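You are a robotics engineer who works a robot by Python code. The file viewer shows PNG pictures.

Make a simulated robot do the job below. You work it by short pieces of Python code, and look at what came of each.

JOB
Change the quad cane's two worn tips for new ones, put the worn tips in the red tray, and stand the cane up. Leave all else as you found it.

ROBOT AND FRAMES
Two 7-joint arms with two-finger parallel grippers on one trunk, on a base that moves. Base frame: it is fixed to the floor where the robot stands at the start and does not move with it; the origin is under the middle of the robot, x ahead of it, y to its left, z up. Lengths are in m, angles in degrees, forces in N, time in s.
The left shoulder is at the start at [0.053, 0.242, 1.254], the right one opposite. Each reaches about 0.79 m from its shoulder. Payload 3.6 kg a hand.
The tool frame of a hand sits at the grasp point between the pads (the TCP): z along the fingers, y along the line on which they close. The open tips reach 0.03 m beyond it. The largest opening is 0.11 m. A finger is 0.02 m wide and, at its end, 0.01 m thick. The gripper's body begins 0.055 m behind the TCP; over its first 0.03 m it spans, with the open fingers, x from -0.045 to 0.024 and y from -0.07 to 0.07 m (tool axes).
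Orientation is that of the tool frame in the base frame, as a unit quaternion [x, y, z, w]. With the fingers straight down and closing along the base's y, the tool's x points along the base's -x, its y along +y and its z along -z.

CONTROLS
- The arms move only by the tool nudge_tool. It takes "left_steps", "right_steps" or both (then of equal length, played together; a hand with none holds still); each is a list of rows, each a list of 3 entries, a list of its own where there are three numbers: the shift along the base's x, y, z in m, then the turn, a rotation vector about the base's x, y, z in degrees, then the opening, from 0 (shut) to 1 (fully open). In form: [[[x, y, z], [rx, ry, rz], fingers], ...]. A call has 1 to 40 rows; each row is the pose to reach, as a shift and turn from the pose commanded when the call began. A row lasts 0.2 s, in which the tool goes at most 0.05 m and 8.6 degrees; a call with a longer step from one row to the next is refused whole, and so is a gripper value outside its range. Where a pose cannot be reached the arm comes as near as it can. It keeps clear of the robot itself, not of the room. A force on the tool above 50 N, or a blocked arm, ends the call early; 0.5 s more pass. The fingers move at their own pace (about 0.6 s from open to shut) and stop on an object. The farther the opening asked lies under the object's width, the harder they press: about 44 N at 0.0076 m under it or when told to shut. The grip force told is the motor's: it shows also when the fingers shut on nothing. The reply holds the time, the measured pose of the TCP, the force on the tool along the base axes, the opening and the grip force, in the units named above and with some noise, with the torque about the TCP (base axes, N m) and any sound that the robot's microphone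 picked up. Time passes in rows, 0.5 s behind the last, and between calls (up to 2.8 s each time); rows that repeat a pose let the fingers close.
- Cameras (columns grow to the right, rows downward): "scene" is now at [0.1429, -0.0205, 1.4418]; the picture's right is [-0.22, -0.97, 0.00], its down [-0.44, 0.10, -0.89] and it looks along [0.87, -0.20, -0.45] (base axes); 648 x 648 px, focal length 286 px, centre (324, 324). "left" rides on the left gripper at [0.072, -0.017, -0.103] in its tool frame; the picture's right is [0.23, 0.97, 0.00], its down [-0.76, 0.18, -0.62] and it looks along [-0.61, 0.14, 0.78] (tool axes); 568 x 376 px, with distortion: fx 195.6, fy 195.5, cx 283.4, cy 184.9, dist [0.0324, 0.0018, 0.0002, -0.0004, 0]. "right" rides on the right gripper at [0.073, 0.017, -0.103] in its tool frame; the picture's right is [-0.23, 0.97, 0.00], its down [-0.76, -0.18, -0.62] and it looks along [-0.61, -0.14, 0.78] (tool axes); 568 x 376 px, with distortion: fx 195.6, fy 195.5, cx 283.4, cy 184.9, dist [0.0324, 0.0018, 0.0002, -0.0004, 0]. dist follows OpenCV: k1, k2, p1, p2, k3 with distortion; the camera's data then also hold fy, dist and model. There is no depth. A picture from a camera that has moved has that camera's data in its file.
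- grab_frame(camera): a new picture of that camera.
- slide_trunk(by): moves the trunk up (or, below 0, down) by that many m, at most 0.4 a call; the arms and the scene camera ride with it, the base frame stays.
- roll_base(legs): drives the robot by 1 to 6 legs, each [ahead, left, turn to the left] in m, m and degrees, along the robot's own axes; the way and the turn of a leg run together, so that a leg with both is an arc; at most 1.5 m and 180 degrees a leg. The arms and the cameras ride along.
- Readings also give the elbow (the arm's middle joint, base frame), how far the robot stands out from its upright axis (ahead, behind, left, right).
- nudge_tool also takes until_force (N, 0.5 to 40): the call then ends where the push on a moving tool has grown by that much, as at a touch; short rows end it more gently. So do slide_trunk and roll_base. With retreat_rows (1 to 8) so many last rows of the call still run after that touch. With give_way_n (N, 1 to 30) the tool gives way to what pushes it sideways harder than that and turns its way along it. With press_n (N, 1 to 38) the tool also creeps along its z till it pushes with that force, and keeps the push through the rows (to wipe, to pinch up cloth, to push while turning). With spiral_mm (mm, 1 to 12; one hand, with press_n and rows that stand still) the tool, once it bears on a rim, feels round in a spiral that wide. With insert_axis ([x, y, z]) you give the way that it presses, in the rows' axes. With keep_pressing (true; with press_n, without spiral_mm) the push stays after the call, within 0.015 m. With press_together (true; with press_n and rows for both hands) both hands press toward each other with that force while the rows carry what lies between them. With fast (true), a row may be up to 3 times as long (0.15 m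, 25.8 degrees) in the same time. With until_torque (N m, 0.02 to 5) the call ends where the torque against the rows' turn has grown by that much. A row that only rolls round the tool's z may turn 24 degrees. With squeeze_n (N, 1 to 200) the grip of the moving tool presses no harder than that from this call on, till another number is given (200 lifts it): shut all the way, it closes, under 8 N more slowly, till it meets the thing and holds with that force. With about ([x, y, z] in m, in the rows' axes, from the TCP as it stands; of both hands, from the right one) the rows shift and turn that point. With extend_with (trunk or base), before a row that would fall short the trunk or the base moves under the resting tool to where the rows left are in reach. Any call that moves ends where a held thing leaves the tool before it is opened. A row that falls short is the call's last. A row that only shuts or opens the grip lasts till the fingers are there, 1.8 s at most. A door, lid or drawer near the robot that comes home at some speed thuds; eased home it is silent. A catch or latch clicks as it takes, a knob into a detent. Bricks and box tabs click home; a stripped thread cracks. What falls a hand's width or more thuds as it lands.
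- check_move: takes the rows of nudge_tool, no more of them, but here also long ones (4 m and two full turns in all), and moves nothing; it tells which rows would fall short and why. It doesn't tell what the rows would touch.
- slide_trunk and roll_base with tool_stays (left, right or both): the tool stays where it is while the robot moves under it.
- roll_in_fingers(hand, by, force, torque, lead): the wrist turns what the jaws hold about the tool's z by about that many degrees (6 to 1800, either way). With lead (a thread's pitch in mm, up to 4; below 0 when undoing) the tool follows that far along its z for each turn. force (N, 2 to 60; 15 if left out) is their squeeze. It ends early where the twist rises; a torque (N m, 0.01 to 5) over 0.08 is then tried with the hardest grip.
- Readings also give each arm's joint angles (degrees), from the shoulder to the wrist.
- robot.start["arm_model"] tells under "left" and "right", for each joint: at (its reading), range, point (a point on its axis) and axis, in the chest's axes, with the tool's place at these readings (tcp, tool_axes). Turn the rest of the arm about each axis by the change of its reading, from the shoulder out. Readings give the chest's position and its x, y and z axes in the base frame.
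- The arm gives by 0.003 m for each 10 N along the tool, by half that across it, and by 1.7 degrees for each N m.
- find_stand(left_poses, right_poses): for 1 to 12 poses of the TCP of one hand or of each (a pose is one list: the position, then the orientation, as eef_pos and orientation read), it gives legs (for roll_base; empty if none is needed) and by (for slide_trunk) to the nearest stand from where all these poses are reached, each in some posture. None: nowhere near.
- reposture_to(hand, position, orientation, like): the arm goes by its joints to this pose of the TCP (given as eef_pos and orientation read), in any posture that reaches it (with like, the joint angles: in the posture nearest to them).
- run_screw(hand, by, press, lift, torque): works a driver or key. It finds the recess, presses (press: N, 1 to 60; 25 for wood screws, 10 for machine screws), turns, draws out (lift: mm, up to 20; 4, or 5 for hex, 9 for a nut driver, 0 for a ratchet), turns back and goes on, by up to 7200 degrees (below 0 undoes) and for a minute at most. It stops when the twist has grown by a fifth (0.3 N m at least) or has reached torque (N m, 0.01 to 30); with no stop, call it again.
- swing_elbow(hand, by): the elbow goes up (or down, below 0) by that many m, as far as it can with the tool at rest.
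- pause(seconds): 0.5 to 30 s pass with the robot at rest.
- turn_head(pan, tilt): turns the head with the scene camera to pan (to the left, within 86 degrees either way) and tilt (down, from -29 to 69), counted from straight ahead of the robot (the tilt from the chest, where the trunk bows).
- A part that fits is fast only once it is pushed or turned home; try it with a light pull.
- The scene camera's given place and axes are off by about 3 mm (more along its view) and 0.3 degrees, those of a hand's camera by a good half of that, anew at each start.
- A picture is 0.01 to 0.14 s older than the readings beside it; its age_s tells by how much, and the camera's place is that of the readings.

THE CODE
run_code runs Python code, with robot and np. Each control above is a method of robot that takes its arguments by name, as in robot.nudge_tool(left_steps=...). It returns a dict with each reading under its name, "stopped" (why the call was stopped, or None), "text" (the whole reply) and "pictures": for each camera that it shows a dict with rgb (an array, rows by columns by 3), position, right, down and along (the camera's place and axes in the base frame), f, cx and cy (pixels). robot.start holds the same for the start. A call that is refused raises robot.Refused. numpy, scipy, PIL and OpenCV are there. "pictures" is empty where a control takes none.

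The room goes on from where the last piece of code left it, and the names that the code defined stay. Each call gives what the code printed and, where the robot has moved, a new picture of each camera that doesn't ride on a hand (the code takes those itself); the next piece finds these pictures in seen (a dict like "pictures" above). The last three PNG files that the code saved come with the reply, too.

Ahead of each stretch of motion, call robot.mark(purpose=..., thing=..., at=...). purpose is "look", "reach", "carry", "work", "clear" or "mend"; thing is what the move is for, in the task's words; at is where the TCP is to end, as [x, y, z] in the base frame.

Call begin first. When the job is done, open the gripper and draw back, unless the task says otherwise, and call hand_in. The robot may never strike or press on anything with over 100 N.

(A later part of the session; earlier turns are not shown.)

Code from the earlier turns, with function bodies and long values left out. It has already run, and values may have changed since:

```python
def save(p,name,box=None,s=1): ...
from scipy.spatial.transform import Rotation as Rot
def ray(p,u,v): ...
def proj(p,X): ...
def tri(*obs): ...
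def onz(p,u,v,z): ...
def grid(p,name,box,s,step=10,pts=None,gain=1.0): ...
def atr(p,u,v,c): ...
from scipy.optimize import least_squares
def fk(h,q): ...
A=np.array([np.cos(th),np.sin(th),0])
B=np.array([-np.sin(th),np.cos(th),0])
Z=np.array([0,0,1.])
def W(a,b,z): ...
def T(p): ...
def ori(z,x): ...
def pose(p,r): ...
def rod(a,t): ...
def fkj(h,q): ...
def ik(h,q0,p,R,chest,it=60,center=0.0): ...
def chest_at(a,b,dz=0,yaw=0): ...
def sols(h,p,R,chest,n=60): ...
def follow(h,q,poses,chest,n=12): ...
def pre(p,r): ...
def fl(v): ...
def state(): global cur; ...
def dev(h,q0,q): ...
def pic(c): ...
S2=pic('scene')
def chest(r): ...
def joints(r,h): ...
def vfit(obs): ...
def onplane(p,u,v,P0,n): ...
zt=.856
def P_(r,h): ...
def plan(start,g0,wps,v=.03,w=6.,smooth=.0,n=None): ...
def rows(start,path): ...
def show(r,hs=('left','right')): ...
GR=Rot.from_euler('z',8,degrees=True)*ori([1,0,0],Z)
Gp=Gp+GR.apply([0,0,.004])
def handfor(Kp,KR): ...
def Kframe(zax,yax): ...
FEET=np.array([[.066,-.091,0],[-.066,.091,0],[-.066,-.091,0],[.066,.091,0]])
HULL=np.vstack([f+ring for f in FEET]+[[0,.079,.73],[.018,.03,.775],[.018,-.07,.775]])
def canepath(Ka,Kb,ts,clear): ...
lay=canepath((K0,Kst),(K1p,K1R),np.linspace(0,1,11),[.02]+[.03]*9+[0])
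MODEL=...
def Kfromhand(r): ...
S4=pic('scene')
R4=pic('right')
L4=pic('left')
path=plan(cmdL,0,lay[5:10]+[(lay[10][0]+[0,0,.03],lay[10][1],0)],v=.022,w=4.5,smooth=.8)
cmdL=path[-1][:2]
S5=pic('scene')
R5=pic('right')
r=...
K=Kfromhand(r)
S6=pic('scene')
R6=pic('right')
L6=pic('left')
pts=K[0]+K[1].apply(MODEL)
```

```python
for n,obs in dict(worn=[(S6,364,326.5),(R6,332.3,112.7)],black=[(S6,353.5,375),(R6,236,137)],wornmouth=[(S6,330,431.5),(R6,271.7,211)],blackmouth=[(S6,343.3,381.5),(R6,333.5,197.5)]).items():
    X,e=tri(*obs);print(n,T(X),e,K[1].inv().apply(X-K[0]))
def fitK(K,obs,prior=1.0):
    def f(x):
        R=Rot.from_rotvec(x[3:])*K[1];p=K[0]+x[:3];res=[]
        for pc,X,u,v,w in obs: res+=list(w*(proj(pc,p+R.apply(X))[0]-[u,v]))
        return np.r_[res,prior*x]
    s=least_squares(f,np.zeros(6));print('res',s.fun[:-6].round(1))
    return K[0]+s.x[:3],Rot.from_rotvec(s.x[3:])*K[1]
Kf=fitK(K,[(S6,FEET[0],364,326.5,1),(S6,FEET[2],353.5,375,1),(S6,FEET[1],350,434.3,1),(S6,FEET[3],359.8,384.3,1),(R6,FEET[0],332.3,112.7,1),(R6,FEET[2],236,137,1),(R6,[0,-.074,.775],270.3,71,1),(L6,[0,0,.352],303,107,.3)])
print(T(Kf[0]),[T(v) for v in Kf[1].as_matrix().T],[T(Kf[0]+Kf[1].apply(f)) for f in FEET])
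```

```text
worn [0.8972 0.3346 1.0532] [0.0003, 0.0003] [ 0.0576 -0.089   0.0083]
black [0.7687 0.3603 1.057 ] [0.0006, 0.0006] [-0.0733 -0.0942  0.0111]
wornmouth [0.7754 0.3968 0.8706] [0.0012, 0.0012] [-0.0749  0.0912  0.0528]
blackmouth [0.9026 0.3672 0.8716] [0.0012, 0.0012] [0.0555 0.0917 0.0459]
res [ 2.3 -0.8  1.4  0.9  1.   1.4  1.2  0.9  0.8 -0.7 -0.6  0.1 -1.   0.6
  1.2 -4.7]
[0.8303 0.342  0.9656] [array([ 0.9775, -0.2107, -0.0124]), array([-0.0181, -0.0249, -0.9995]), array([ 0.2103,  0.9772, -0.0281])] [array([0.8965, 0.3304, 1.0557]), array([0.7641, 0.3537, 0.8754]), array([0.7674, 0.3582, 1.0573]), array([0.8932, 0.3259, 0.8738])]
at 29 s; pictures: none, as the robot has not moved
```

```python
ax1=Kf[1].apply([0,0,1.]);sole1=W(.897,.3345,1.054);Rt=ori(ax1,Z)
sR=P_(r,'right')
path=plan(sR,1,[(sole1-.075*ax1,Rt,.65),(sole1-.03*ax1,Rt,.55)],v=.022,w=4,smooth=1)
rr_=rows(sR,path);n=len(rr_)
ll_=[[[0,0,-.009*min(1,(i+1)/6)],[0,0,0],0] for i in range(n)]
print(robot.check_move(right_steps=rr_)['text'],n)
robot.mark(purpose='reach',thing='first worn tip',at=fl(sole1-.005*ax1))
r=robot.nudge_tool(left_steps=ll_,right_steps=rr_);show(r);cmdR=path[-1][:2]
S7=pic('scene');R7=pic('right')
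def circ(c,ax,rad,n=24):
    M=ori(ax,[.3,.2,1.]if abs(ax[2])<.9 else [1,0,0]).as_matrix();t=np.linspace(0,2*np.pi,n,endpoint=False)
    return c+rad*(np.outer(np.cos(t),M[:,0])+np.outer(np.sin(t),M[:,1]))
pts=np.vstack([circ(sole1+.002*ax1,ax1,.016),circ(sole1+.038*ax1,ax1,.012),[sole1+s*ax1 for s in (0,.06,.08)]])
grid(S7,'a.png',(290,290,420,400),8,pts=pts);grid(R7,'b.png',(210,50,350,200),7,pts=pts)
```

```text
every row is in reach 10
t 32.4 stopped None
left T [0.8965 0.6326 0.9555] z [ 0.977 -0.173 -0.127] x [ 0.171  0.985 -0.022] 
   F [-2.4 -0.9 16.8] Tq [-0.05  0.08  0.07] gap 0.0211 43.6 q [44.3, 43.3, -70.5, 94.5, -35.0, -39.7, 26.1] el [0.5  0.84 1.07]
right T [0.891  0.3039 1.0528] z [ 0.215  0.976 -0.024] x [0.003 0.024 1.   ] 
   F [-0.1 -1.3 -0.7] Tq [-0.01 -0.03  0.04] gap 0.0619 0.1 q [50.1, 43.1, -55.1, 81.8, -42.0, 49.6, -107.2] el [ 0.6  -0.03  1.09]
  * left joints allow a turn about the tool's z of [250.0, -300.0]
  * right joints allow a turn about the tool's z of [340.0, -70.0]
at 32 s; pictures: scene, a.png, b.png
```

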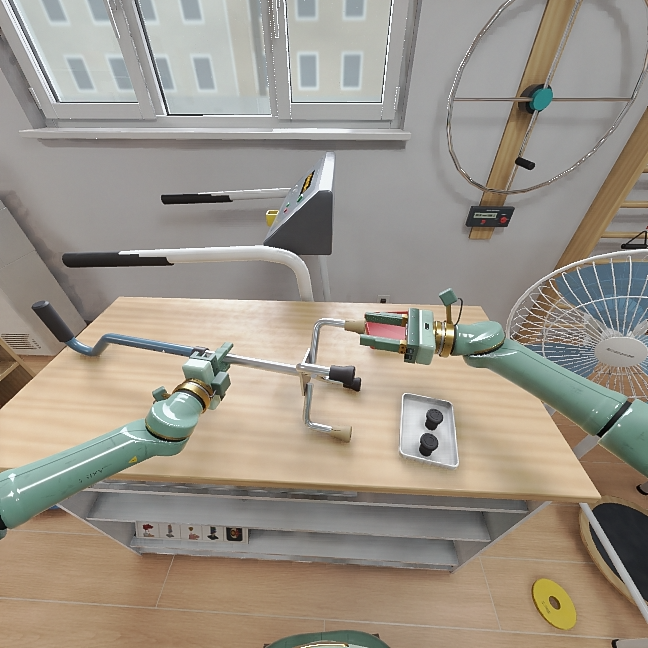

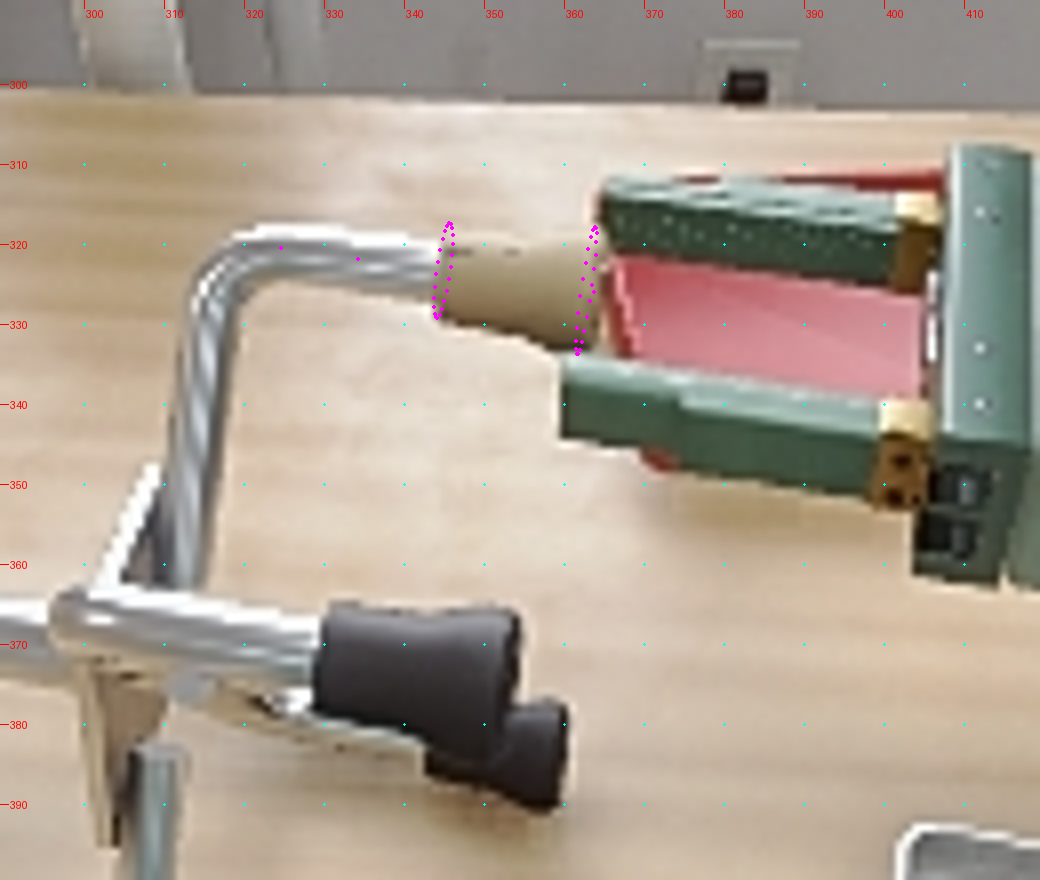

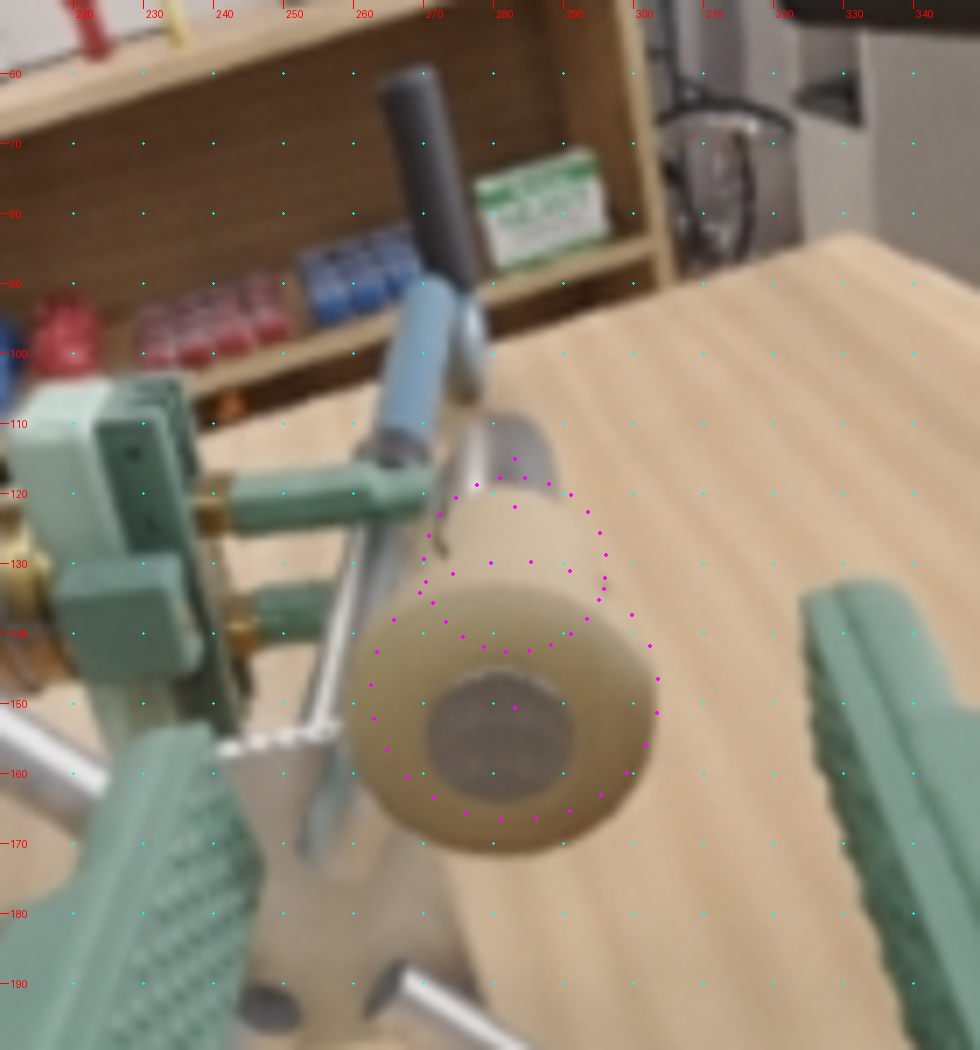

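```python
for obs in ([(S7,364,326.5),(R7,281,154.3)],[(R6,332.3,112.7),(R7,281,154.3)],[(S7,364,326.5),(R6,332.3,112.7),(R7,281,154.3)]):
    X,e=tri(*obs);p,R=P_(r,'right');print(T(X),e,R.inv().apply(X-p))
rim=[(259,152),(303.3,151),(281,171.7),(281,132.5),(265,165),(298,164.5),(264,140),(298,139)]
Pp=np.array([R.inv().apply(onplane(R7,*uv,X+.002*ax1,ax1)-p) for uv in rim])
s=least_squares(lambda x:np.linalg.norm(Pp[:,:2]-x[:2],axis=1)-x[2],[0,0,.016]);print(s.x,s.fun)
print(R.inv().apply(R7['position']-p),[R.inv().apply(R7[k]) for k in('right','down','along')])
g_=r['right_finger_gap']/2
print(proj(R7,p+R.apply([[.01,-g_,.03],[.01,g_,.03],[-.01,-g_,.03],[-.01,g_,.03]])))
```

```text
[0.8953 0.3338 1.0528] [0.001, 0.001] [ 0.0008 -0.0022  0.0301]
[0.8941 0.3277 1.0559] [0.0004, 0.0004] [ 0.0036 -0.002   0.0238]
[0.8958 0.3335 1.0532] [0.0007, 0.0012, 0.0015] [ 0.0012 -0.0016  0.0299]
[-0.0005 -0.0027  0.0172] [ 0.0002  0.      0.0001 -0.0001 -0.0001 -0.0002 -0.0002  0.0002]
[ 0.0735  0.0168 -0.1033] [array([-0.2274,  0.9737,  0.0039]), array([-0.761 , -0.1752, -0.6246]), array([-0.6076, -0.1449,  0.7809])]
[[242.0117 150.1365]
 [323.4635 132.7568]
 [250.6843 171.2104]
 [326.0628 156.486 ]]
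at 32 s; pictures: none, as the robot has not moved
```

```python
tp=cmdR[0]+Rt.apply([0.0,-.002,.025])
path=plan(cmdR,.55,[(tp,Rt,.42)],v=.012)+[(tp,Rt,0)]
r=robot.nudge_tool(right_steps=rows(cmdR,path));show(r);cmdR=(tp,Rt);grip1=P_(r,'right')
R8=pic('right');grid(R8,'b.png',(210,70,350,220),7)
```

```text
t 34.3 stopped None
left T [0.8965 0.6326 0.9554] z [ 0.977 -0.173 -0.127] x [ 0.171  0.985 -0.022] 
   F [-2.5  0.7 16.5] Tq [-0.1   0.08 -0.09] gap 0.0211 44.2 q [44.2, 43.3, -70.4, 94.5, -35.2, -39.7, 26.2] el [0.5  0.84 1.07]
right T [0.8936 0.3296 1.0529] z [ 0.213  0.977 -0.025] x [0.007 0.025 1.   ] 
   F [-0.7 -2.3 -0.1] Tq [ 0.02 -0.01 -0.04] gap 0.032 42.9 q [51.3, 39.9, -56.2, 80.9, -43.0, 47.0, -105.2] el [ 0.61 -0.01  1.09]
  * right joints allow a turn about the tool's z of [340.0, -70.0]
at 34 s; pictures: scene, b.png
```

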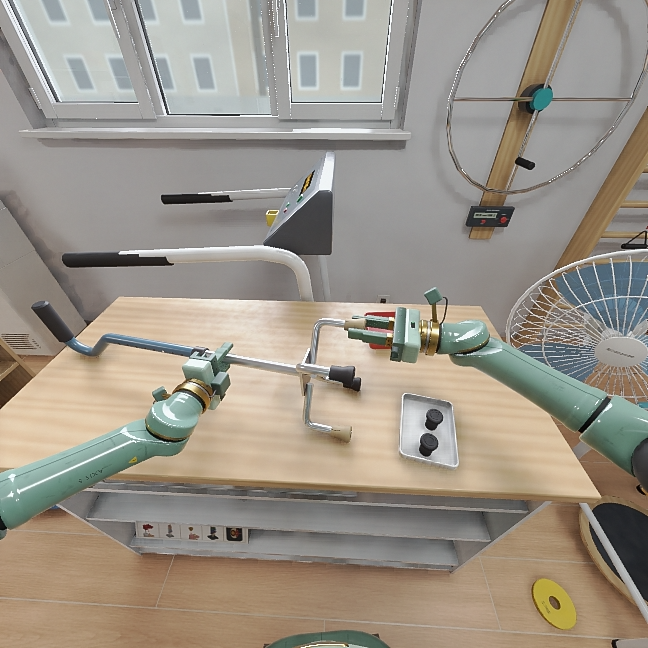

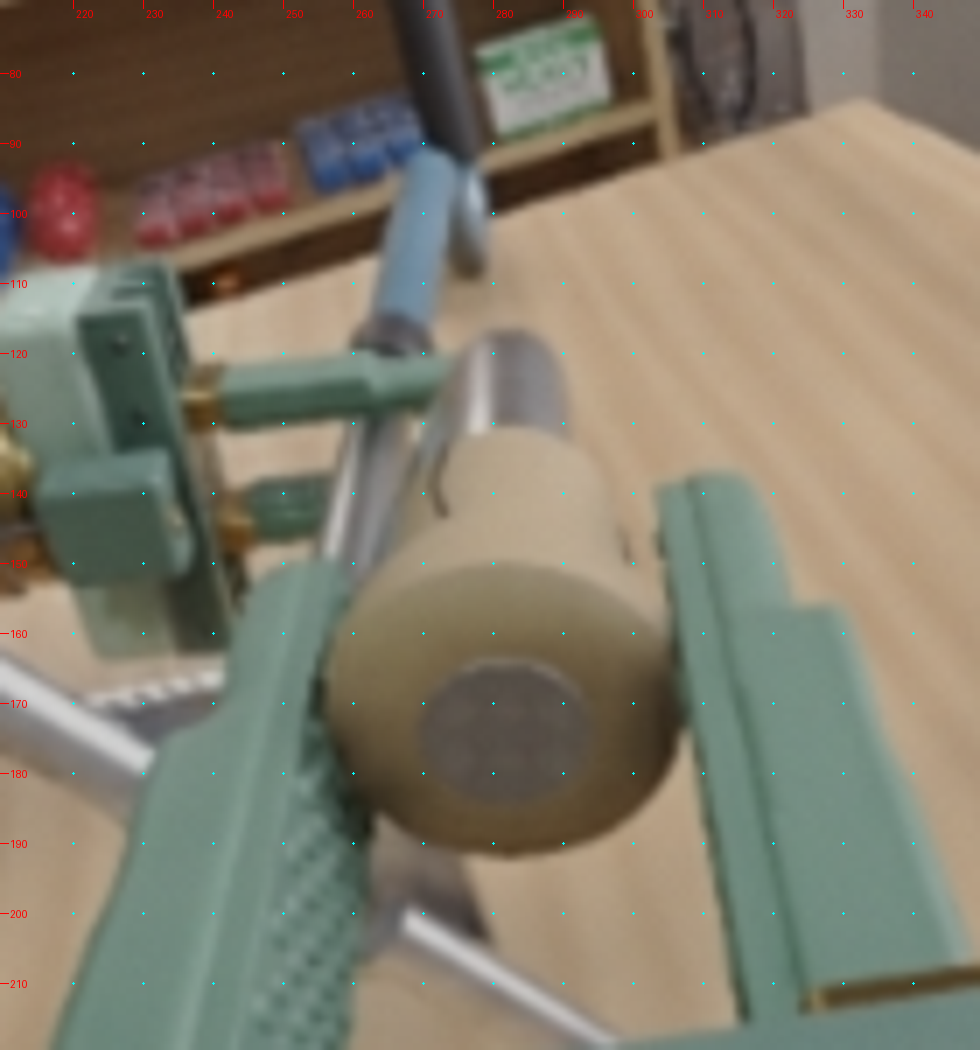

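```python
robot.mark(purpose='work',thing='first worn tip',at=fl(tp-.05*ax1))
ds=np.r_[np.arange(1,13)*.001,.014,.016,.018,.02,.023,.026,.029,.032,.036,.04,.045,.05]
an=np.r_[np.arange(1,13)*3.5,42-np.arange(1,13)*3.5]
r=robot.nudge_tool(right_steps=[[fl(-d*ax1),fl(a*ax1),0] for d,a in zip(ds,an)],until_force=28);show(r)
print(Rt.inv().apply(P_(r,'right')[0]-tp))
S9=pic('scene');R9=pic('right');grid(R9,'b.png',(210,70,350,220),7);grid(S9,'a.png',(290,290,420,400),8)
```

```text
t 40.2 stopped None
left T [0.8962 0.6309 0.9567] z [ 0.976 -0.178 -0.128] x [ 0.176  0.984 -0.024] 
   F [-2.  -4.  16.2] Tq [-0.02  0.14  0.36] gap 0.0211 43.5 q [44.2, 43.2, -70.5, 94.5, -35.1, -39.6, 26.2] el [0.5  0.84 1.07]
right T [0.8836 0.2815 1.0551] z [ 0.214  0.976 -0.027] x [0.003 0.027 1.   ] 
   F [ 0.9  0.3 -0.4] Tq [ 0.01 -0.05  0.02] gap 0.032 44.3 q [48.4, 46.3, -53.6, 83.4, -41.4, 51.7, -108.5] el [ 0.59 -0.04  1.1 ]
  * right joints allow a turn about the tool's z of [340.0, -70.0]
  * heard pop
[-0.0004  0.     -0.0496]
at 40 s; pictures: scene, b.png, a.png
```

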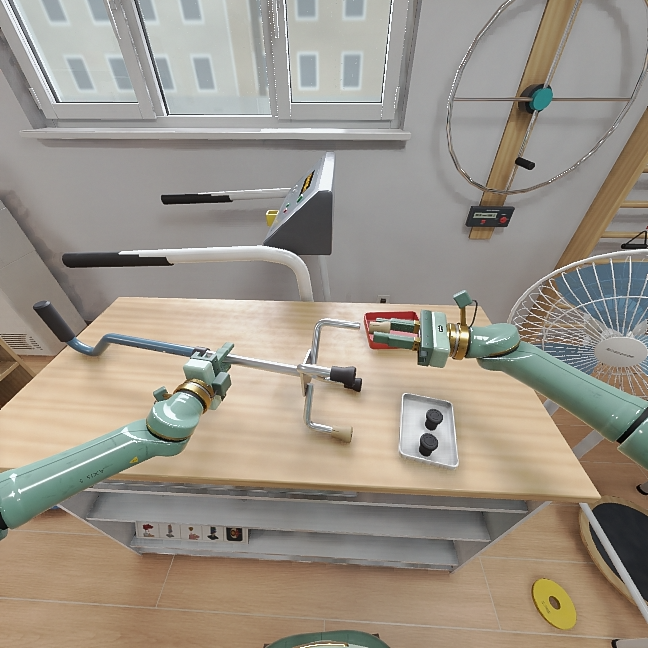

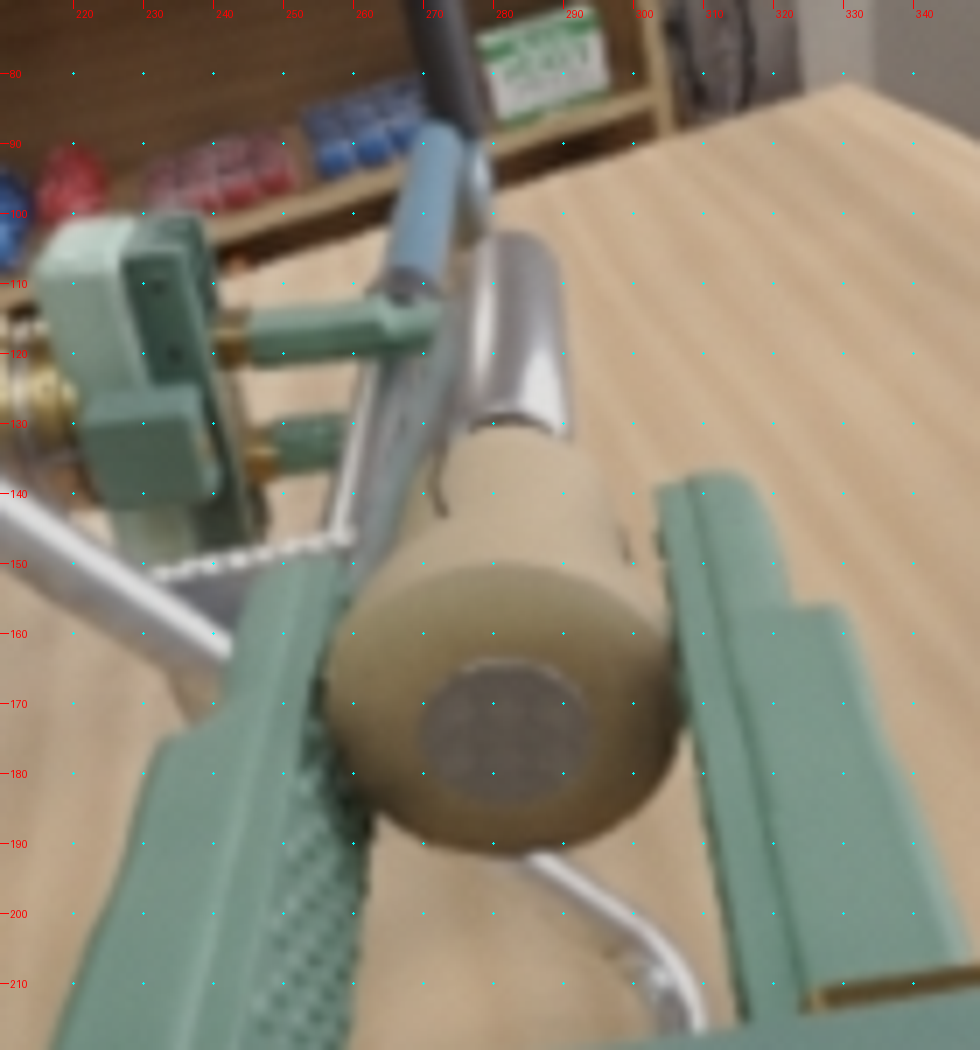

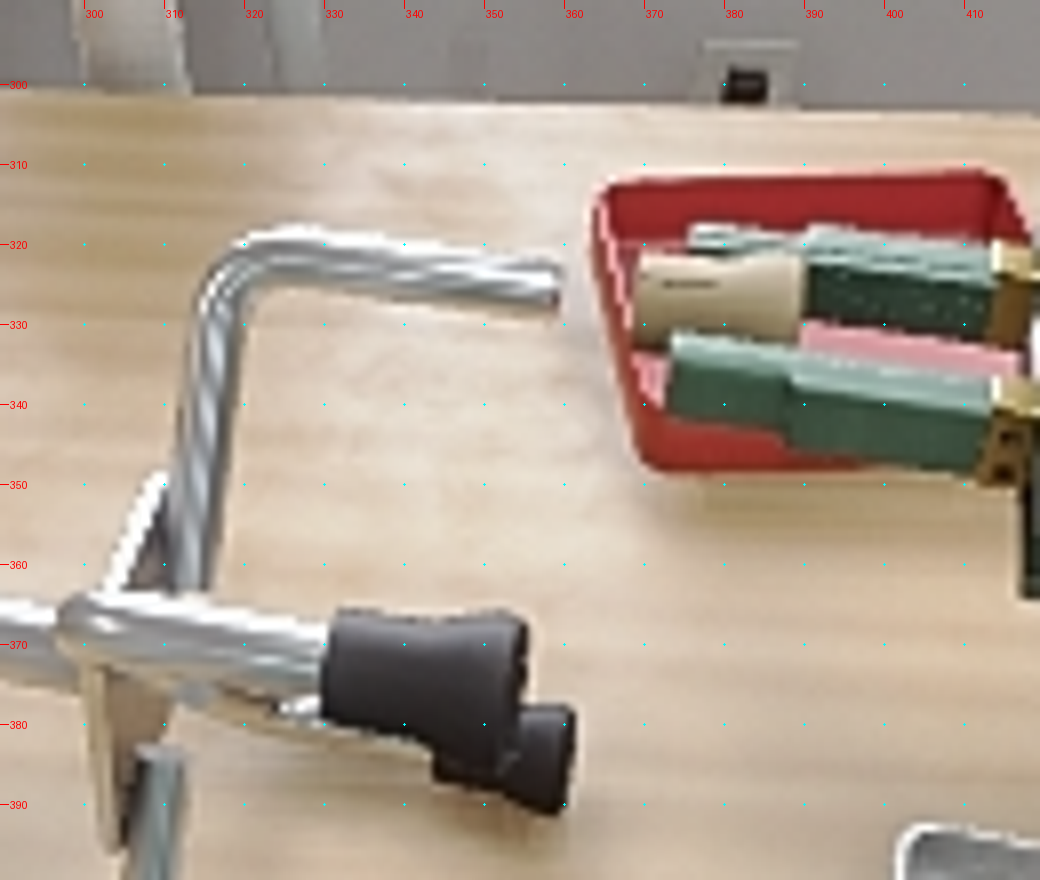

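```python
cmdR=(tp-.05*ax1,Rt);off1=cmdR
def pitched(yaw,pit):
    y,p=np.radians([yaw,pit]);return ori(np.cos(p)*(np.cos(y)*A+np.sin(y)*B)-np.sin(p)*Z,Z)
def downx(az): a=np.radians(az);return ori(-Z,np.cos(a)*A+np.sin(a)*B)
Rred=pitched(15,40);red1=W(1.075,.235,.898)
new1=W(.7468,.2072,.8994);new2=W(.802,.182,.8992)
ch=chest(r)
for az in (-20,10,115):
    seq=[(W(.93,.245,1.04),pitched(55,12),0),(red1+W(-.02,0,.05),Rred,0),(red1,Rred,0),(red1+W(-.06,0,.08),Rred,.5),(new2+.08*Z,downx(az),.5),(new2,downx(az),.5),(new2+.07*Z,downx(az),0),(off1[0]-.02*ax1,Rt,0),(tp,Rt,0)]
    print(az,robot.check_move(right_steps=rows(cmdR,seq))['text'])
    follow('right',np.array(r['right_joint angles']),[cmdR]+[x[:2] for x in seq],ch,5)
```

```text
-20 every row is in reach
    [ 54.  53. -63.  91. -47.  19. -79.] [ 0.59 -0.07  1.13] err 0.0000 margin 53
    [  99.   17. -146.   60.   35.  -14.  -68.] [0.71 0.1  1.25] err 0.0052 margin 1
    [  87.   11. -146.   39.   56.   -4.  -94.] [0.71 0.14 1.19] err 0.0022 margin 1
    [  91.   35. -113.   79.   46.  -37.  -97.] [0.68 0.02 1.22] err 0.0001 margin 2
    [  99.   49. -111.  105.  113.  -85.  -74.] [ 0.65 -0.04  1.26] err 0.0000 margin 35
    [  83.   47. -104.   99.  101.  -82.  -76.] [ 0.65 -0.04  1.2 ] err 0.0000 margin 38
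    [ 87.  50. -97. 105. 110. -94. -71.] [ 0.64 -0.05  1.22] err 0.0000 margin 39
    [  48.  -18.   53.   83.  130. -163. -171.] [0.61 0.25 1.04] err 0.0844 margin 1
    [  59.  -22.   70.   81.  112. -163. -171.] [0.64 0.27 1.09] err 0.1630 margin 1
10 right hand would fall short: row 8, 9 (row 8: the arm would meet the robot's body; short by 0.049 m and 37.0 degrees; another posture of the arm reaches the last pose; with extend_with the robot looks for a place from which the rows are in reach)
    [ 54.  53. -63.  91. -47.  19. -79.] [ 0.59 -0.07  1.13] err 0.0000 margin 53
    [  99.   17. -146.   60.   35.  -14.  -68.] [0.71 0.1  1.25] err 0.0052 margin 1
    [  87.   11. -146.   39.   56.   -4.  -94.] [0.71 0.14 1.19] err 0.0022 margin 1
    [  91.   35. -113.   79.   46.  -37.  -97.] [0.68 0.02 1.22] err 0.0001 margin 2
    [ 103.   48. -117.  105.  113.  -81. -105.] [ 0.65 -0.04  1.27] err 0.0000 margin 30
    [  85.   47. -107.   99.  101.  -80. -107.] [ 0.65 -0.03  1.2 ] err 0.0000 margin 33
    [  89.   50.  -99.  105.  110.  -93. -101.] [ 0.64 -0.05  1.22] err 0.0000 margin 39
    [  48.  -18.   53.   83.  130. -163. -171.] [0.61 0.25 1.04] err 0.0937 margin 1
    [  59.  -22.   70.   81.  112. -163. -171.] [0.64 0.27 1.09] err 0.1630 margin 1
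115 right hand would fall short: row 5, 6, 7, 8, 9 (row 5: joint 7 at its end (1 is at the shoulder); short by 0.138 m and 71.0 degrees; another posture of the arm reaches the last pose; with extend_with the robot looks for a place from which the rows are in reach)
    [ 54.  53. -63.  91. -47.  19. -79.] [ 0.59 -0.07  1.13] err 0.0000 margin 53
    [  99.   17. -146.   60.   35.  -14.  -68.] [0.71 0.1  1.25] err 0.0052 margin 1
    [  87.   11. -146.   39.   56.   -4.  -94.] [0.71 0.14 1.19] err 0.0022 margin 1
    [  91.   35. -113.   79.   46.  -37.  -97.] [0.68 0.02 1.22] err 0.0001 margin 2
    [  42.   32.  -29.  105.  125. -163. -171.] [0.6  0.02 1.05] err 0.1124 margin 1
    [  27.   11.   -9.   98.   94. -163. -171.] [0.55 0.11 0.98] err 0.1642 margin 1
    [  40.   30.  -28.  104.  123. -163. -171.] [0.59 0.03 1.04] err 0.1662 margin 1
    [  48.  -18.   53.   83.  130. -163. -171.] [0.61 0.25 1.04] err 0.0840 margin 1
    [  59.  -22.   70.   81.  112. -163. -171.] [0.64 0.27 1.09] err 0.1630 margin 1
at 40 s; pictures: scene
```

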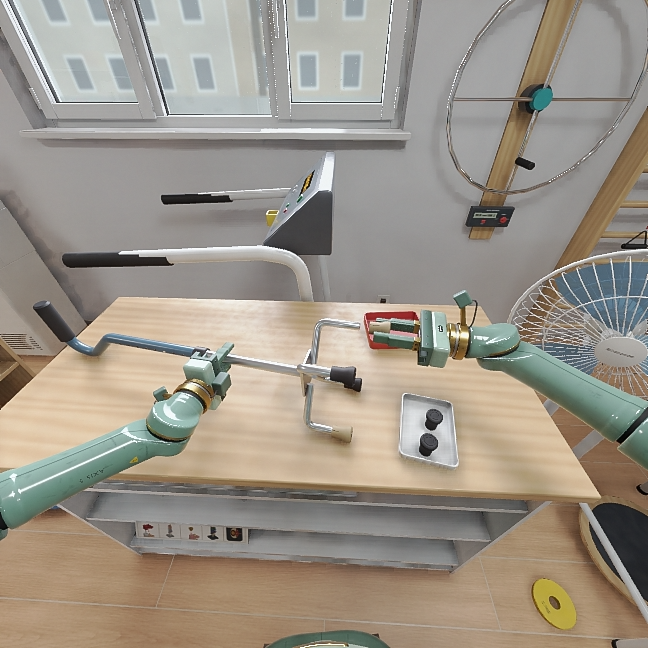

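```python
Rred=pitched(22,45);red1=W(1.07,.25,.901)
for az in (115,90):
    seq=[(W(.92,.235,1.03),pitched(65,25),0),(W(.99,.235,.98),pitched(42,42),0),(red1+W(-.015,0,.04),Rred,0),(red1,Rred,0),(red1+W(-.04,-.01,.06),pitched(30,50),.5),(new2+.08*Z,downx(az),.5),(new2,downx(az),.5),(new2+.07*Z,downx(az),0),(off1[0]-.02*ax1,Rt,0),(tp,Rt,0)]
    print(az,robot.check_move(right_steps=rows(cmdR,seq))['text'])
    follow('right',np.array(r['right_joint angles']),[cmdR]+[x[:2] for x in seq],ch,5)
```

```text
115 every row is in reach
    [ 65.  55. -73.  87. -61.  37. -73.] [ 0.6  -0.07  1.16] err 0.0000 margin 57
    [  85.   43. -101.   77.  -98.   26.   -9.] [ 0.66 -0.02  1.2 ] err 0.0000 margin 46
    [  81.   26. -101.   54. -119.   31.   20.] [0.69 0.07 1.18] err 0.0000 margin 45
    [  75.   17.  -95.   35. -105.   26.    0.] [0.69 0.11 1.15] err 0.0000 margin 33
    [  84.   32.  -99.   62. -109.   38.    2.] [0.69 0.04 1.19] err 0.0000 margin 33
    [ 105.   47. -119.  105. -112.   80.  -76.] [ 0.65 -0.04  1.28] err 0.0000 margin 28
    [  90.   45. -114.   99. -119.   75.  -74.] [ 0.65 -0.03  1.22] err 0.0000 margin 29
    [  97.   49. -110.  105. -119.   85.  -78.] [ 0.65 -0.04  1.25] err 0.0000 margin 34
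    [  52.   51.  -60.   84.  -33.   52. -114.] [ 0.59 -0.06  1.12] err 0.0000 margin 38
    [  54.   41.  -61.   81.  -38.   45. -108.] [ 0.62 -0.01  1.1 ] err 0.0000 margin 58
90 every row is in reach
    [ 65.  55. -73.  87. -61.  37. -73.] [ 0.6  -0.07  1.16] err 0.0000 margin 57
    [  85.   43. -101.   77.  -98.   26.   -9.] [ 0.66 -0.02  1.2 ] err 0.0000 margin 46
    [  81.   26. -101.   54. -119.   31.   20.] [0.69 0.07 1.18] err 0.0000 margin 45
    [  75.   17.  -95.   35. -105.   26.    0.] [0.69 0.11 1.15] err 0.0000 margin 33
    [  84.   32.  -99.   62. -109.   38.    2.] [0.69 0.04 1.19] err 0.0000 margin 33
    [ 104.   48. -118.  105. -112.   80.  -52.] [ 0.65 -0.04  1.28] err 0.0000 margin 29
    [  90.   46. -114.   99. -120.   75.  -50.] [ 0.65 -0.03  1.22] err 0.0000 margin 30
    [  96.   49. -109.  105. -119.   86.  -54.] [ 0.65 -0.04  1.25] err 0.0000 margin 34
    [  51.   50.  -58.   84.  -35.   53. -113.] [ 0.59 -0.06  1.11] err 0.0000 margin 38
    [  53.   41.  -59.   81.  -39.   46. -107.] [ 0.61 -0.01  1.1 ] err 0.0000 margin 59
at 40 s; pictures: scene
```

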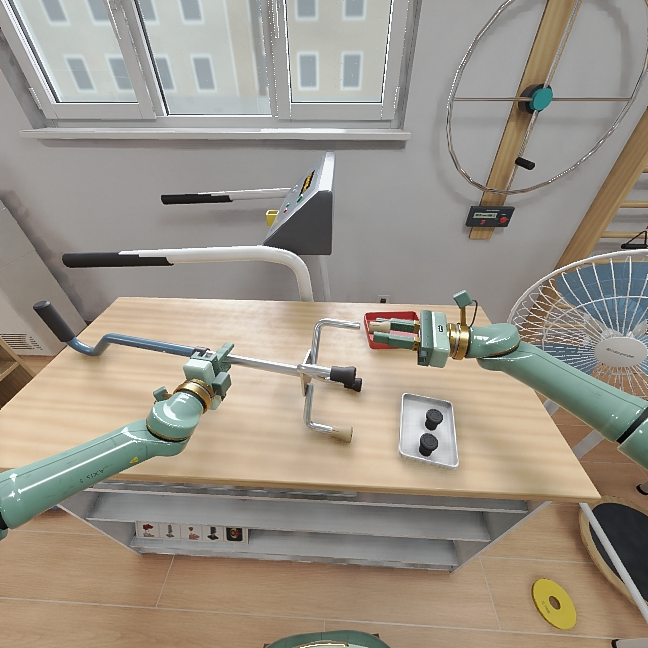

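```python
red1=W(1.072,.236,.901)
seq=[(W(.92,.235,1.03),pitched(65,25),0),(W(.99,.232,.98),pitched(42,42),0),(red1+W(-.015,0,.04),Rred,0),(red1,Rred,0)]
path=plan(cmdR,0,seq,v=.025,w=6,smooth=1)
robot.mark(purpose='carry',thing='first worn tip',at=fl(red1))
r=robot.nudge_tool(right_steps=rows(cmdR,path));show(r);cmdR=(red1,Rred)
S10=pic('scene');R10=pic('right');save(R10,'b.png',None,2);grid(S10,'a.png',(330,270,480,400),7)
```

```text
t 45.2 stopped None
left T [0.8963 0.631  0.9566] z [ 0.976 -0.173 -0.13 ] x [ 0.171  0.985 -0.021] 
   F [-1.2 -3.5 16.5] Tq [-0.05  0.14  0.09] gap 0.0211 43.7 q [44.3, 43.2, -70.6, 94.6, -34.7, -39.9, 25.9] el [0.5  0.84 1.07]
right T [1.0724 0.2362 0.8982] z [ 0.659  0.268 -0.703] x [0.651 0.264 0.711] 
   F [-0.3  0.4  1.7] Tq [ 0.05 -0.04  0.01] gap 0.032 44.0 q [77.4, 17.6, -104.8, 34.3, -90.1, 22.4, -3.7] el [0.69 0.11 1.15]
  * right joints allow a turn about the tool's z of [180.0, -170.0]
at 45 s; pictures: scene, b.png, a.png
```

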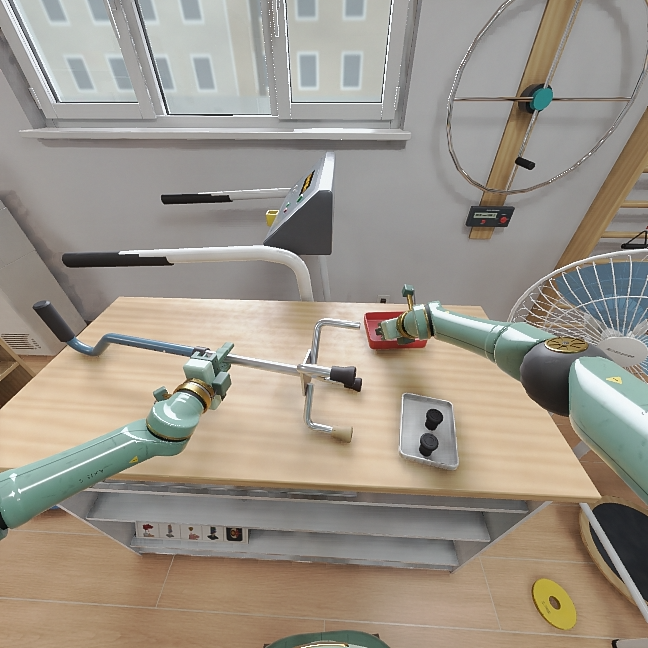

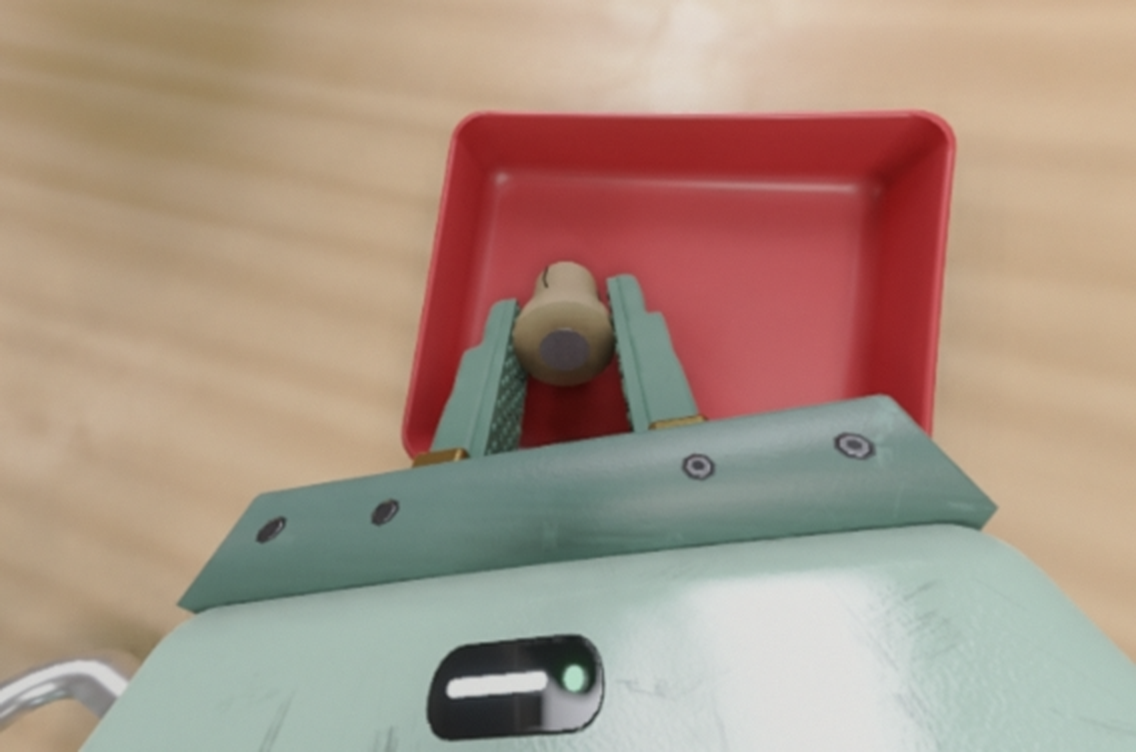

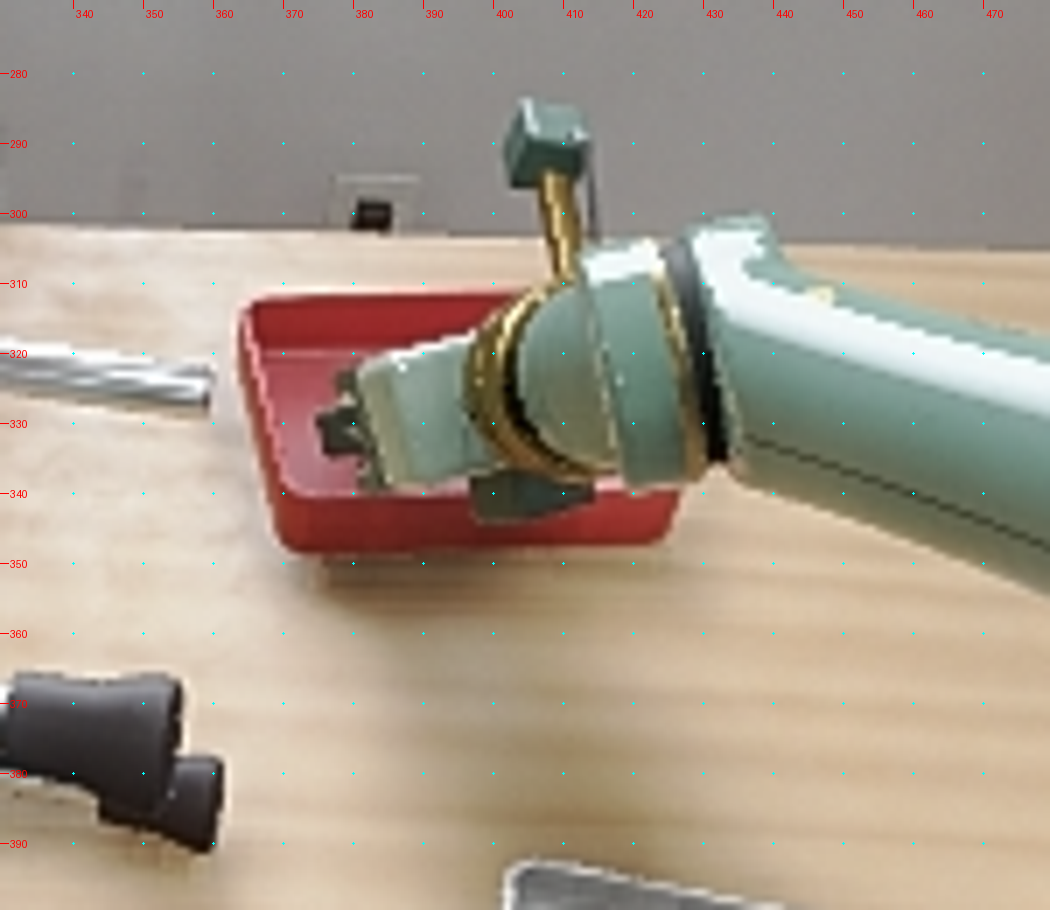

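```python
robot.mark(purpose='clear',thing='first worn tip',at=fl(red1))
r=robot.nudge_tool(right_steps=[[[0,0,0],[0,0,0],.43]])
Rn=downx(115)
seq=[(red1+W(-.035,-.012,.055),pitched(28,50),.45),(new2+W(.03,0,.085),downx(105),.46),(new2+.045*Z,Rn,.46)]
path=plan(cmdR,.43,seq,v=.03,w=6.5,smooth=1)
robot.mark(purpose='reach',thing='first new tip',at=fl(new2+.005*Z))
r=robot.nudge_tool(right_steps=rows(cmdR,path));show(r,['right']);cmdR=path[-1][:2];print(T(cmdR[0]))
S11=pic('scene');R11=pic('right')
pts=np.vstack([circ(c_-.003*Z,Z,.017) for c_ in (new1,new2)]+[new1,new2])
grid(R11,'b.png',(170,70,370,220),6,pts=pts,gain=1.6);grid(S11,'a.png',(340,295,490,470),6,pts=pts)
```

```text
t 51.6 stopped None
right T [0.8017 0.181  0.9413] z [ 0.007  0.004 -1.   ] x [-0.419  0.908  0.001] 
   F [-0.  -0.4  0.4] Tq [ 0.03 -0.01  0.01] gap 0.0503 0.1 q [105.8, 43.6, -127.3, 103.1, -108.3, 69.1, -71.4] el [ 0.66 -0.02  1.28]
  * right joints allow a turn about the tool's z of [280.0, -100.0]
[0.802  0.182  0.9442]
at 52 s; pictures: scene, b.png, a.png
```

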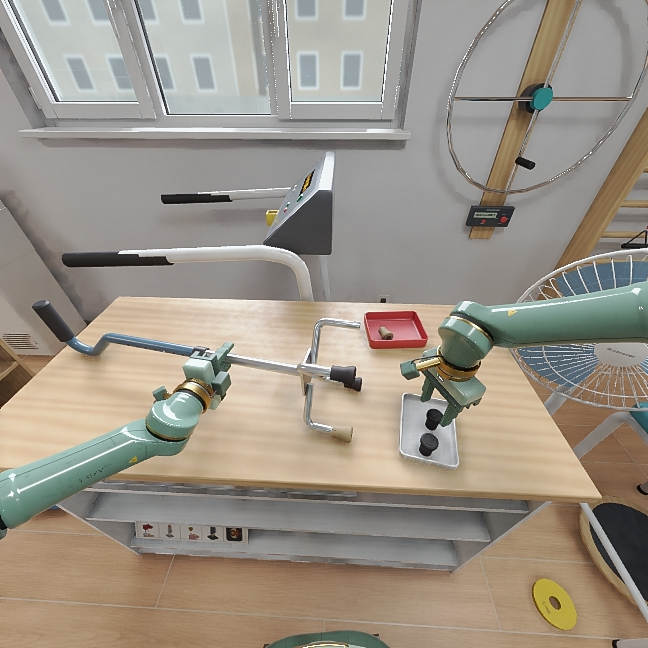

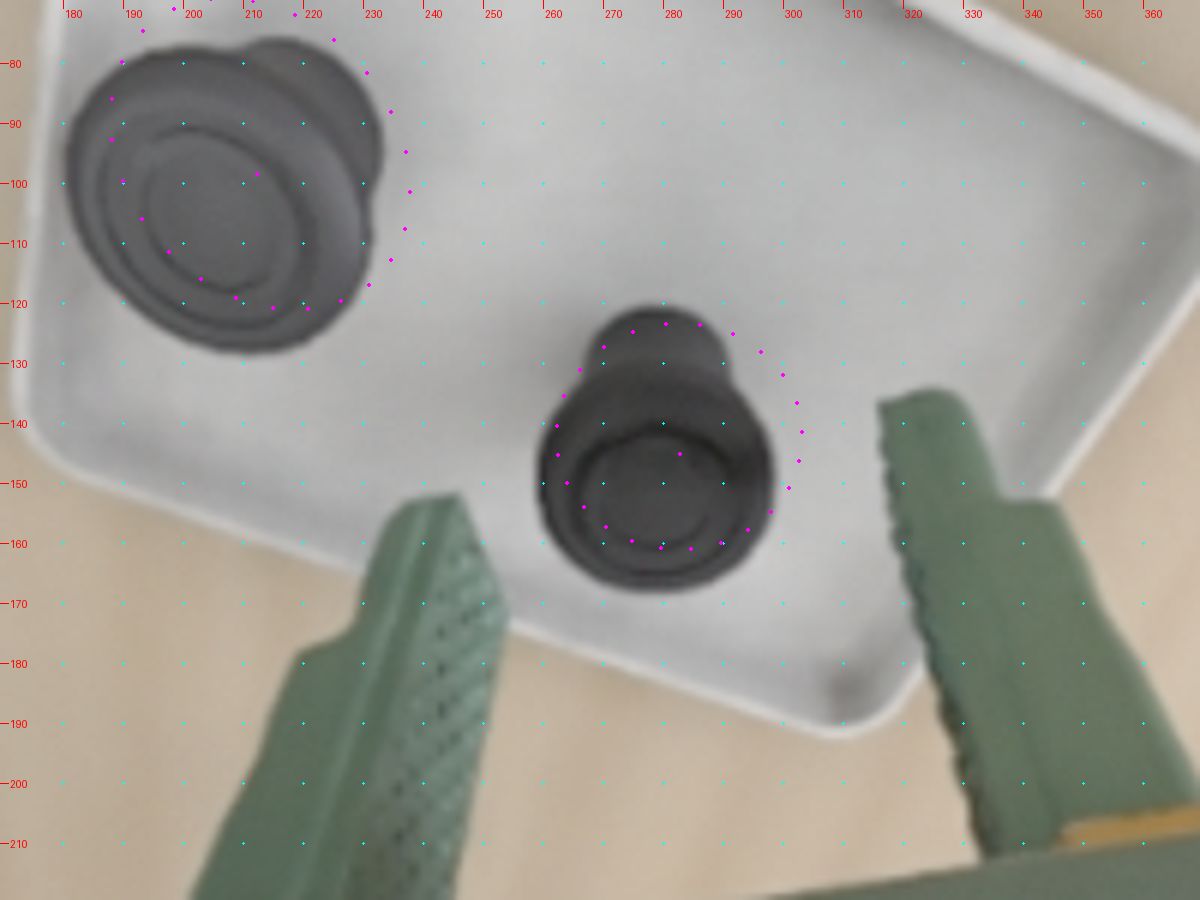

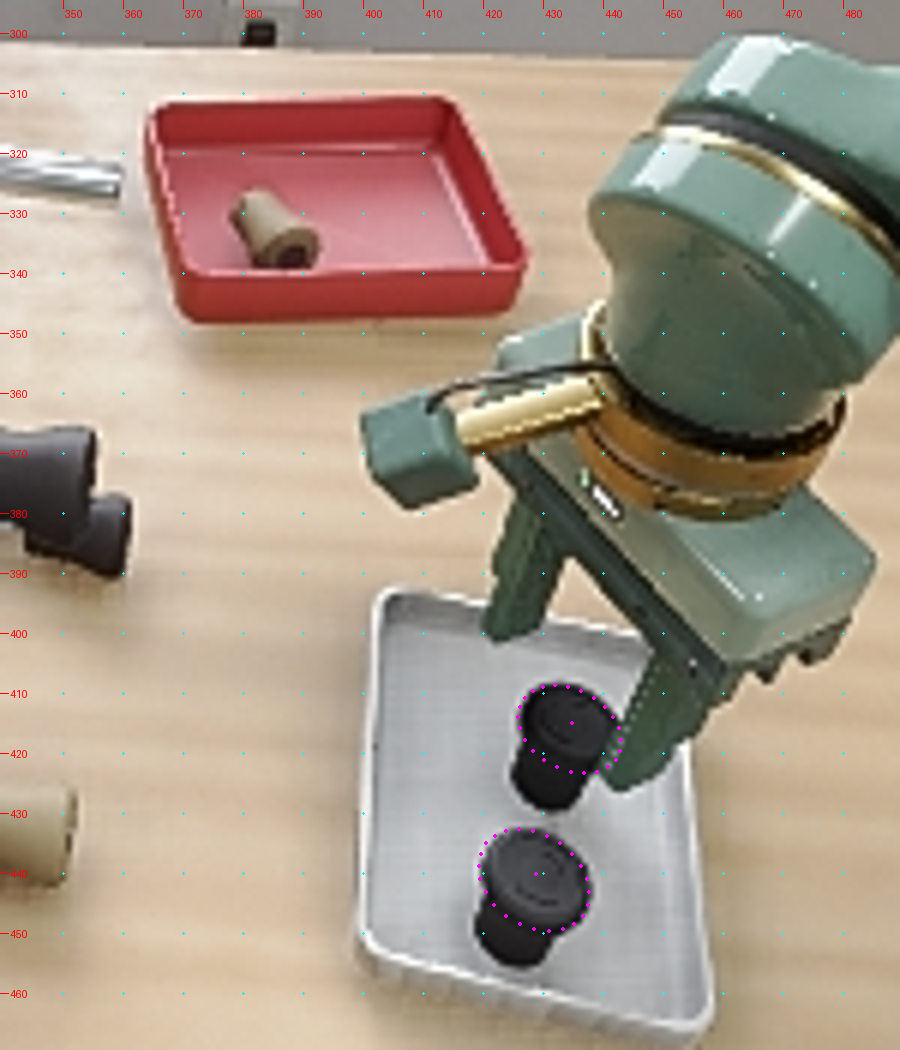

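```python
p,R=P_(r,'right')
TC=dict(R11);TC['position']=np.array([.0732,.0169,-.1032]);
for k,v in zip(('right','down','along'),([-0.2274,0.9737,0.0039],[-0.761,-0.1752,-0.6246],[-0.6076,-0.1449,0.7809])): TC[k]=(np.array(v)+R.inv().apply(R11[k]))/2
print(R.inv().apply(R11['position']-p),TC['right'],TC['down'],TC['along'])
ob=[(.11,-1,1,209.5,160),(.11,-1,-1,219.5,178.5),(.11,1,1,359,127),(.11,1,-1,358.5,150.5),(.0619,-1,1,239.5,153),(.0619,-1,-1,247.5,172.5),(.0619,1,1,324,134.5),(.0503,-1,1,246,151.5),(.0503,-1,-1,254.3,171.5),(.0503,1,1,315.5,136.3),(.032,-1,1,258.5,149.3),(.032,1,1,303,138.8)]
def f(x): return np.concatenate([proj(TC,[sx*x[3]+x[0],sy*(g_/2+x[4])+x[1],.03+x[2]])[0]-[u,v] for g_,sy,sx,u,v in ob])
s=least_squares(f,[0,0,0,.01,0]);print(s.x,s.fun.round(1))
for uv,sv in (((278.7,151.8),(435,415.2)),((206,104.3),(429.7,441))):
    X,e=tri((R11,*uv),(S2,*sv));print(T(X),e,R.inv().apply(X-p),R.inv().apply(onz(R11,*uv,.8993)-p))
rim=[(259,149),(298.5,149),(279,168.3),(264,162),(294,162),(262,139),(295,139)]
for z_ in (.892,.896):
    Pp=np.array([R.inv().apply(onz(R11,*uv,z_)-p) for uv in rim])
    s=least_squares(lambda x:np.linalg.norm(Pp[:,:2]-x[:2],axis=1)-x[2],[0,0,.016]);print(s.x,s.fun)
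Pp=np.array([R.inv().apply(onz(R11,*uv,.859)-p) for uv in [(267,130),(270.5,123.3),(279,120.3),(287.5,123.3),(291.3,130)]])
s=least_squares(lambda x:np.linalg.norm(Pp[:,:2]-x[:2],axis=1)-x[2],[0,0,.012]);print(s.x,s.fun)
```

```text
[ 0.0732  0.018  -0.1036] [-0.2279  0.9736  0.0026] [-0.761  -0.1764 -0.6242] [-0.6074 -0.1442  0.7812]
[ 0.0002 -0.0009 -0.0029  0.0093  0.0009] [-0.  -0.9  0.3 -0.5  0.2  0.2  0.4  0.3 -0.5 -0.1 -0.   0.2 -0.2  0.4
  0.3 -0.1 -0.  -0.2  0.1  0.4 -0.5 -0.4 -0.1  0.6]
[0.7985 0.1827 0.9078] [0.0024, 0.0024] [ 0.0029 -0.0025  0.0334] [-0.0044 -0.0044  0.042 ]
[0.744  0.2059 0.9042] [0.0018, 0.0018] [ 0.0468 -0.0423  0.0368] [ 0.0442 -0.0454  0.0416]
[-0.0077 -0.0053  0.0177] [-0.0004 -0.0004  0.0003 -0.0001  0.      0.0003  0.0002]
[-0.0055 -0.0047  0.0172] [-0.0004 -0.0004  0.0003 -0.0001  0.      0.0003  0.0002]
[-0.0048 -0.0049  0.0123] [-0.      0.0001 -0.0001  0.0001 -0.    ]
at 52 s; pictures: none, as the robot has not moved
```

```python
cmdR=(p,Rn);tg=p+R.apply([-.0038,-.0035,.038]);print(T(tg))
path=plan(cmdR,.46,[(tg+.02*Z,Rn,.44),(tg,Rn,.40)],v=.014,smooth=.7)+[(tg,Rn,0)]
r=robot.nudge_tool(right_steps=rows(cmdR,path));show(r,['right']);cmdR=(tg,Rn);pick2=P_(r,'right')
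R12=pic('right');grid(R12,'b.png',(210,70,350,220),7,gain=1.6)
```

```text
[0.8004 0.1763 0.9033]
t 54.2 stopped None
right T [0.8021 0.1759 0.9057] z [ 0.005  0.003 -1.   ] x [-0.42   0.907  0.   ] 
   F [0.9 0.4 3.2] Tq [ 0.09 -0.07  0.  ] gap 0.0322 43.8 q [100.6, 42.6, -127.7, 99.9, -110.0, 65.3, -70.5] el [ 0.67 -0.02  1.26]
  * right joints allow a turn about the tool's z of [270.0, -100.0]
at 54 s; pictures: scene, b.png
```

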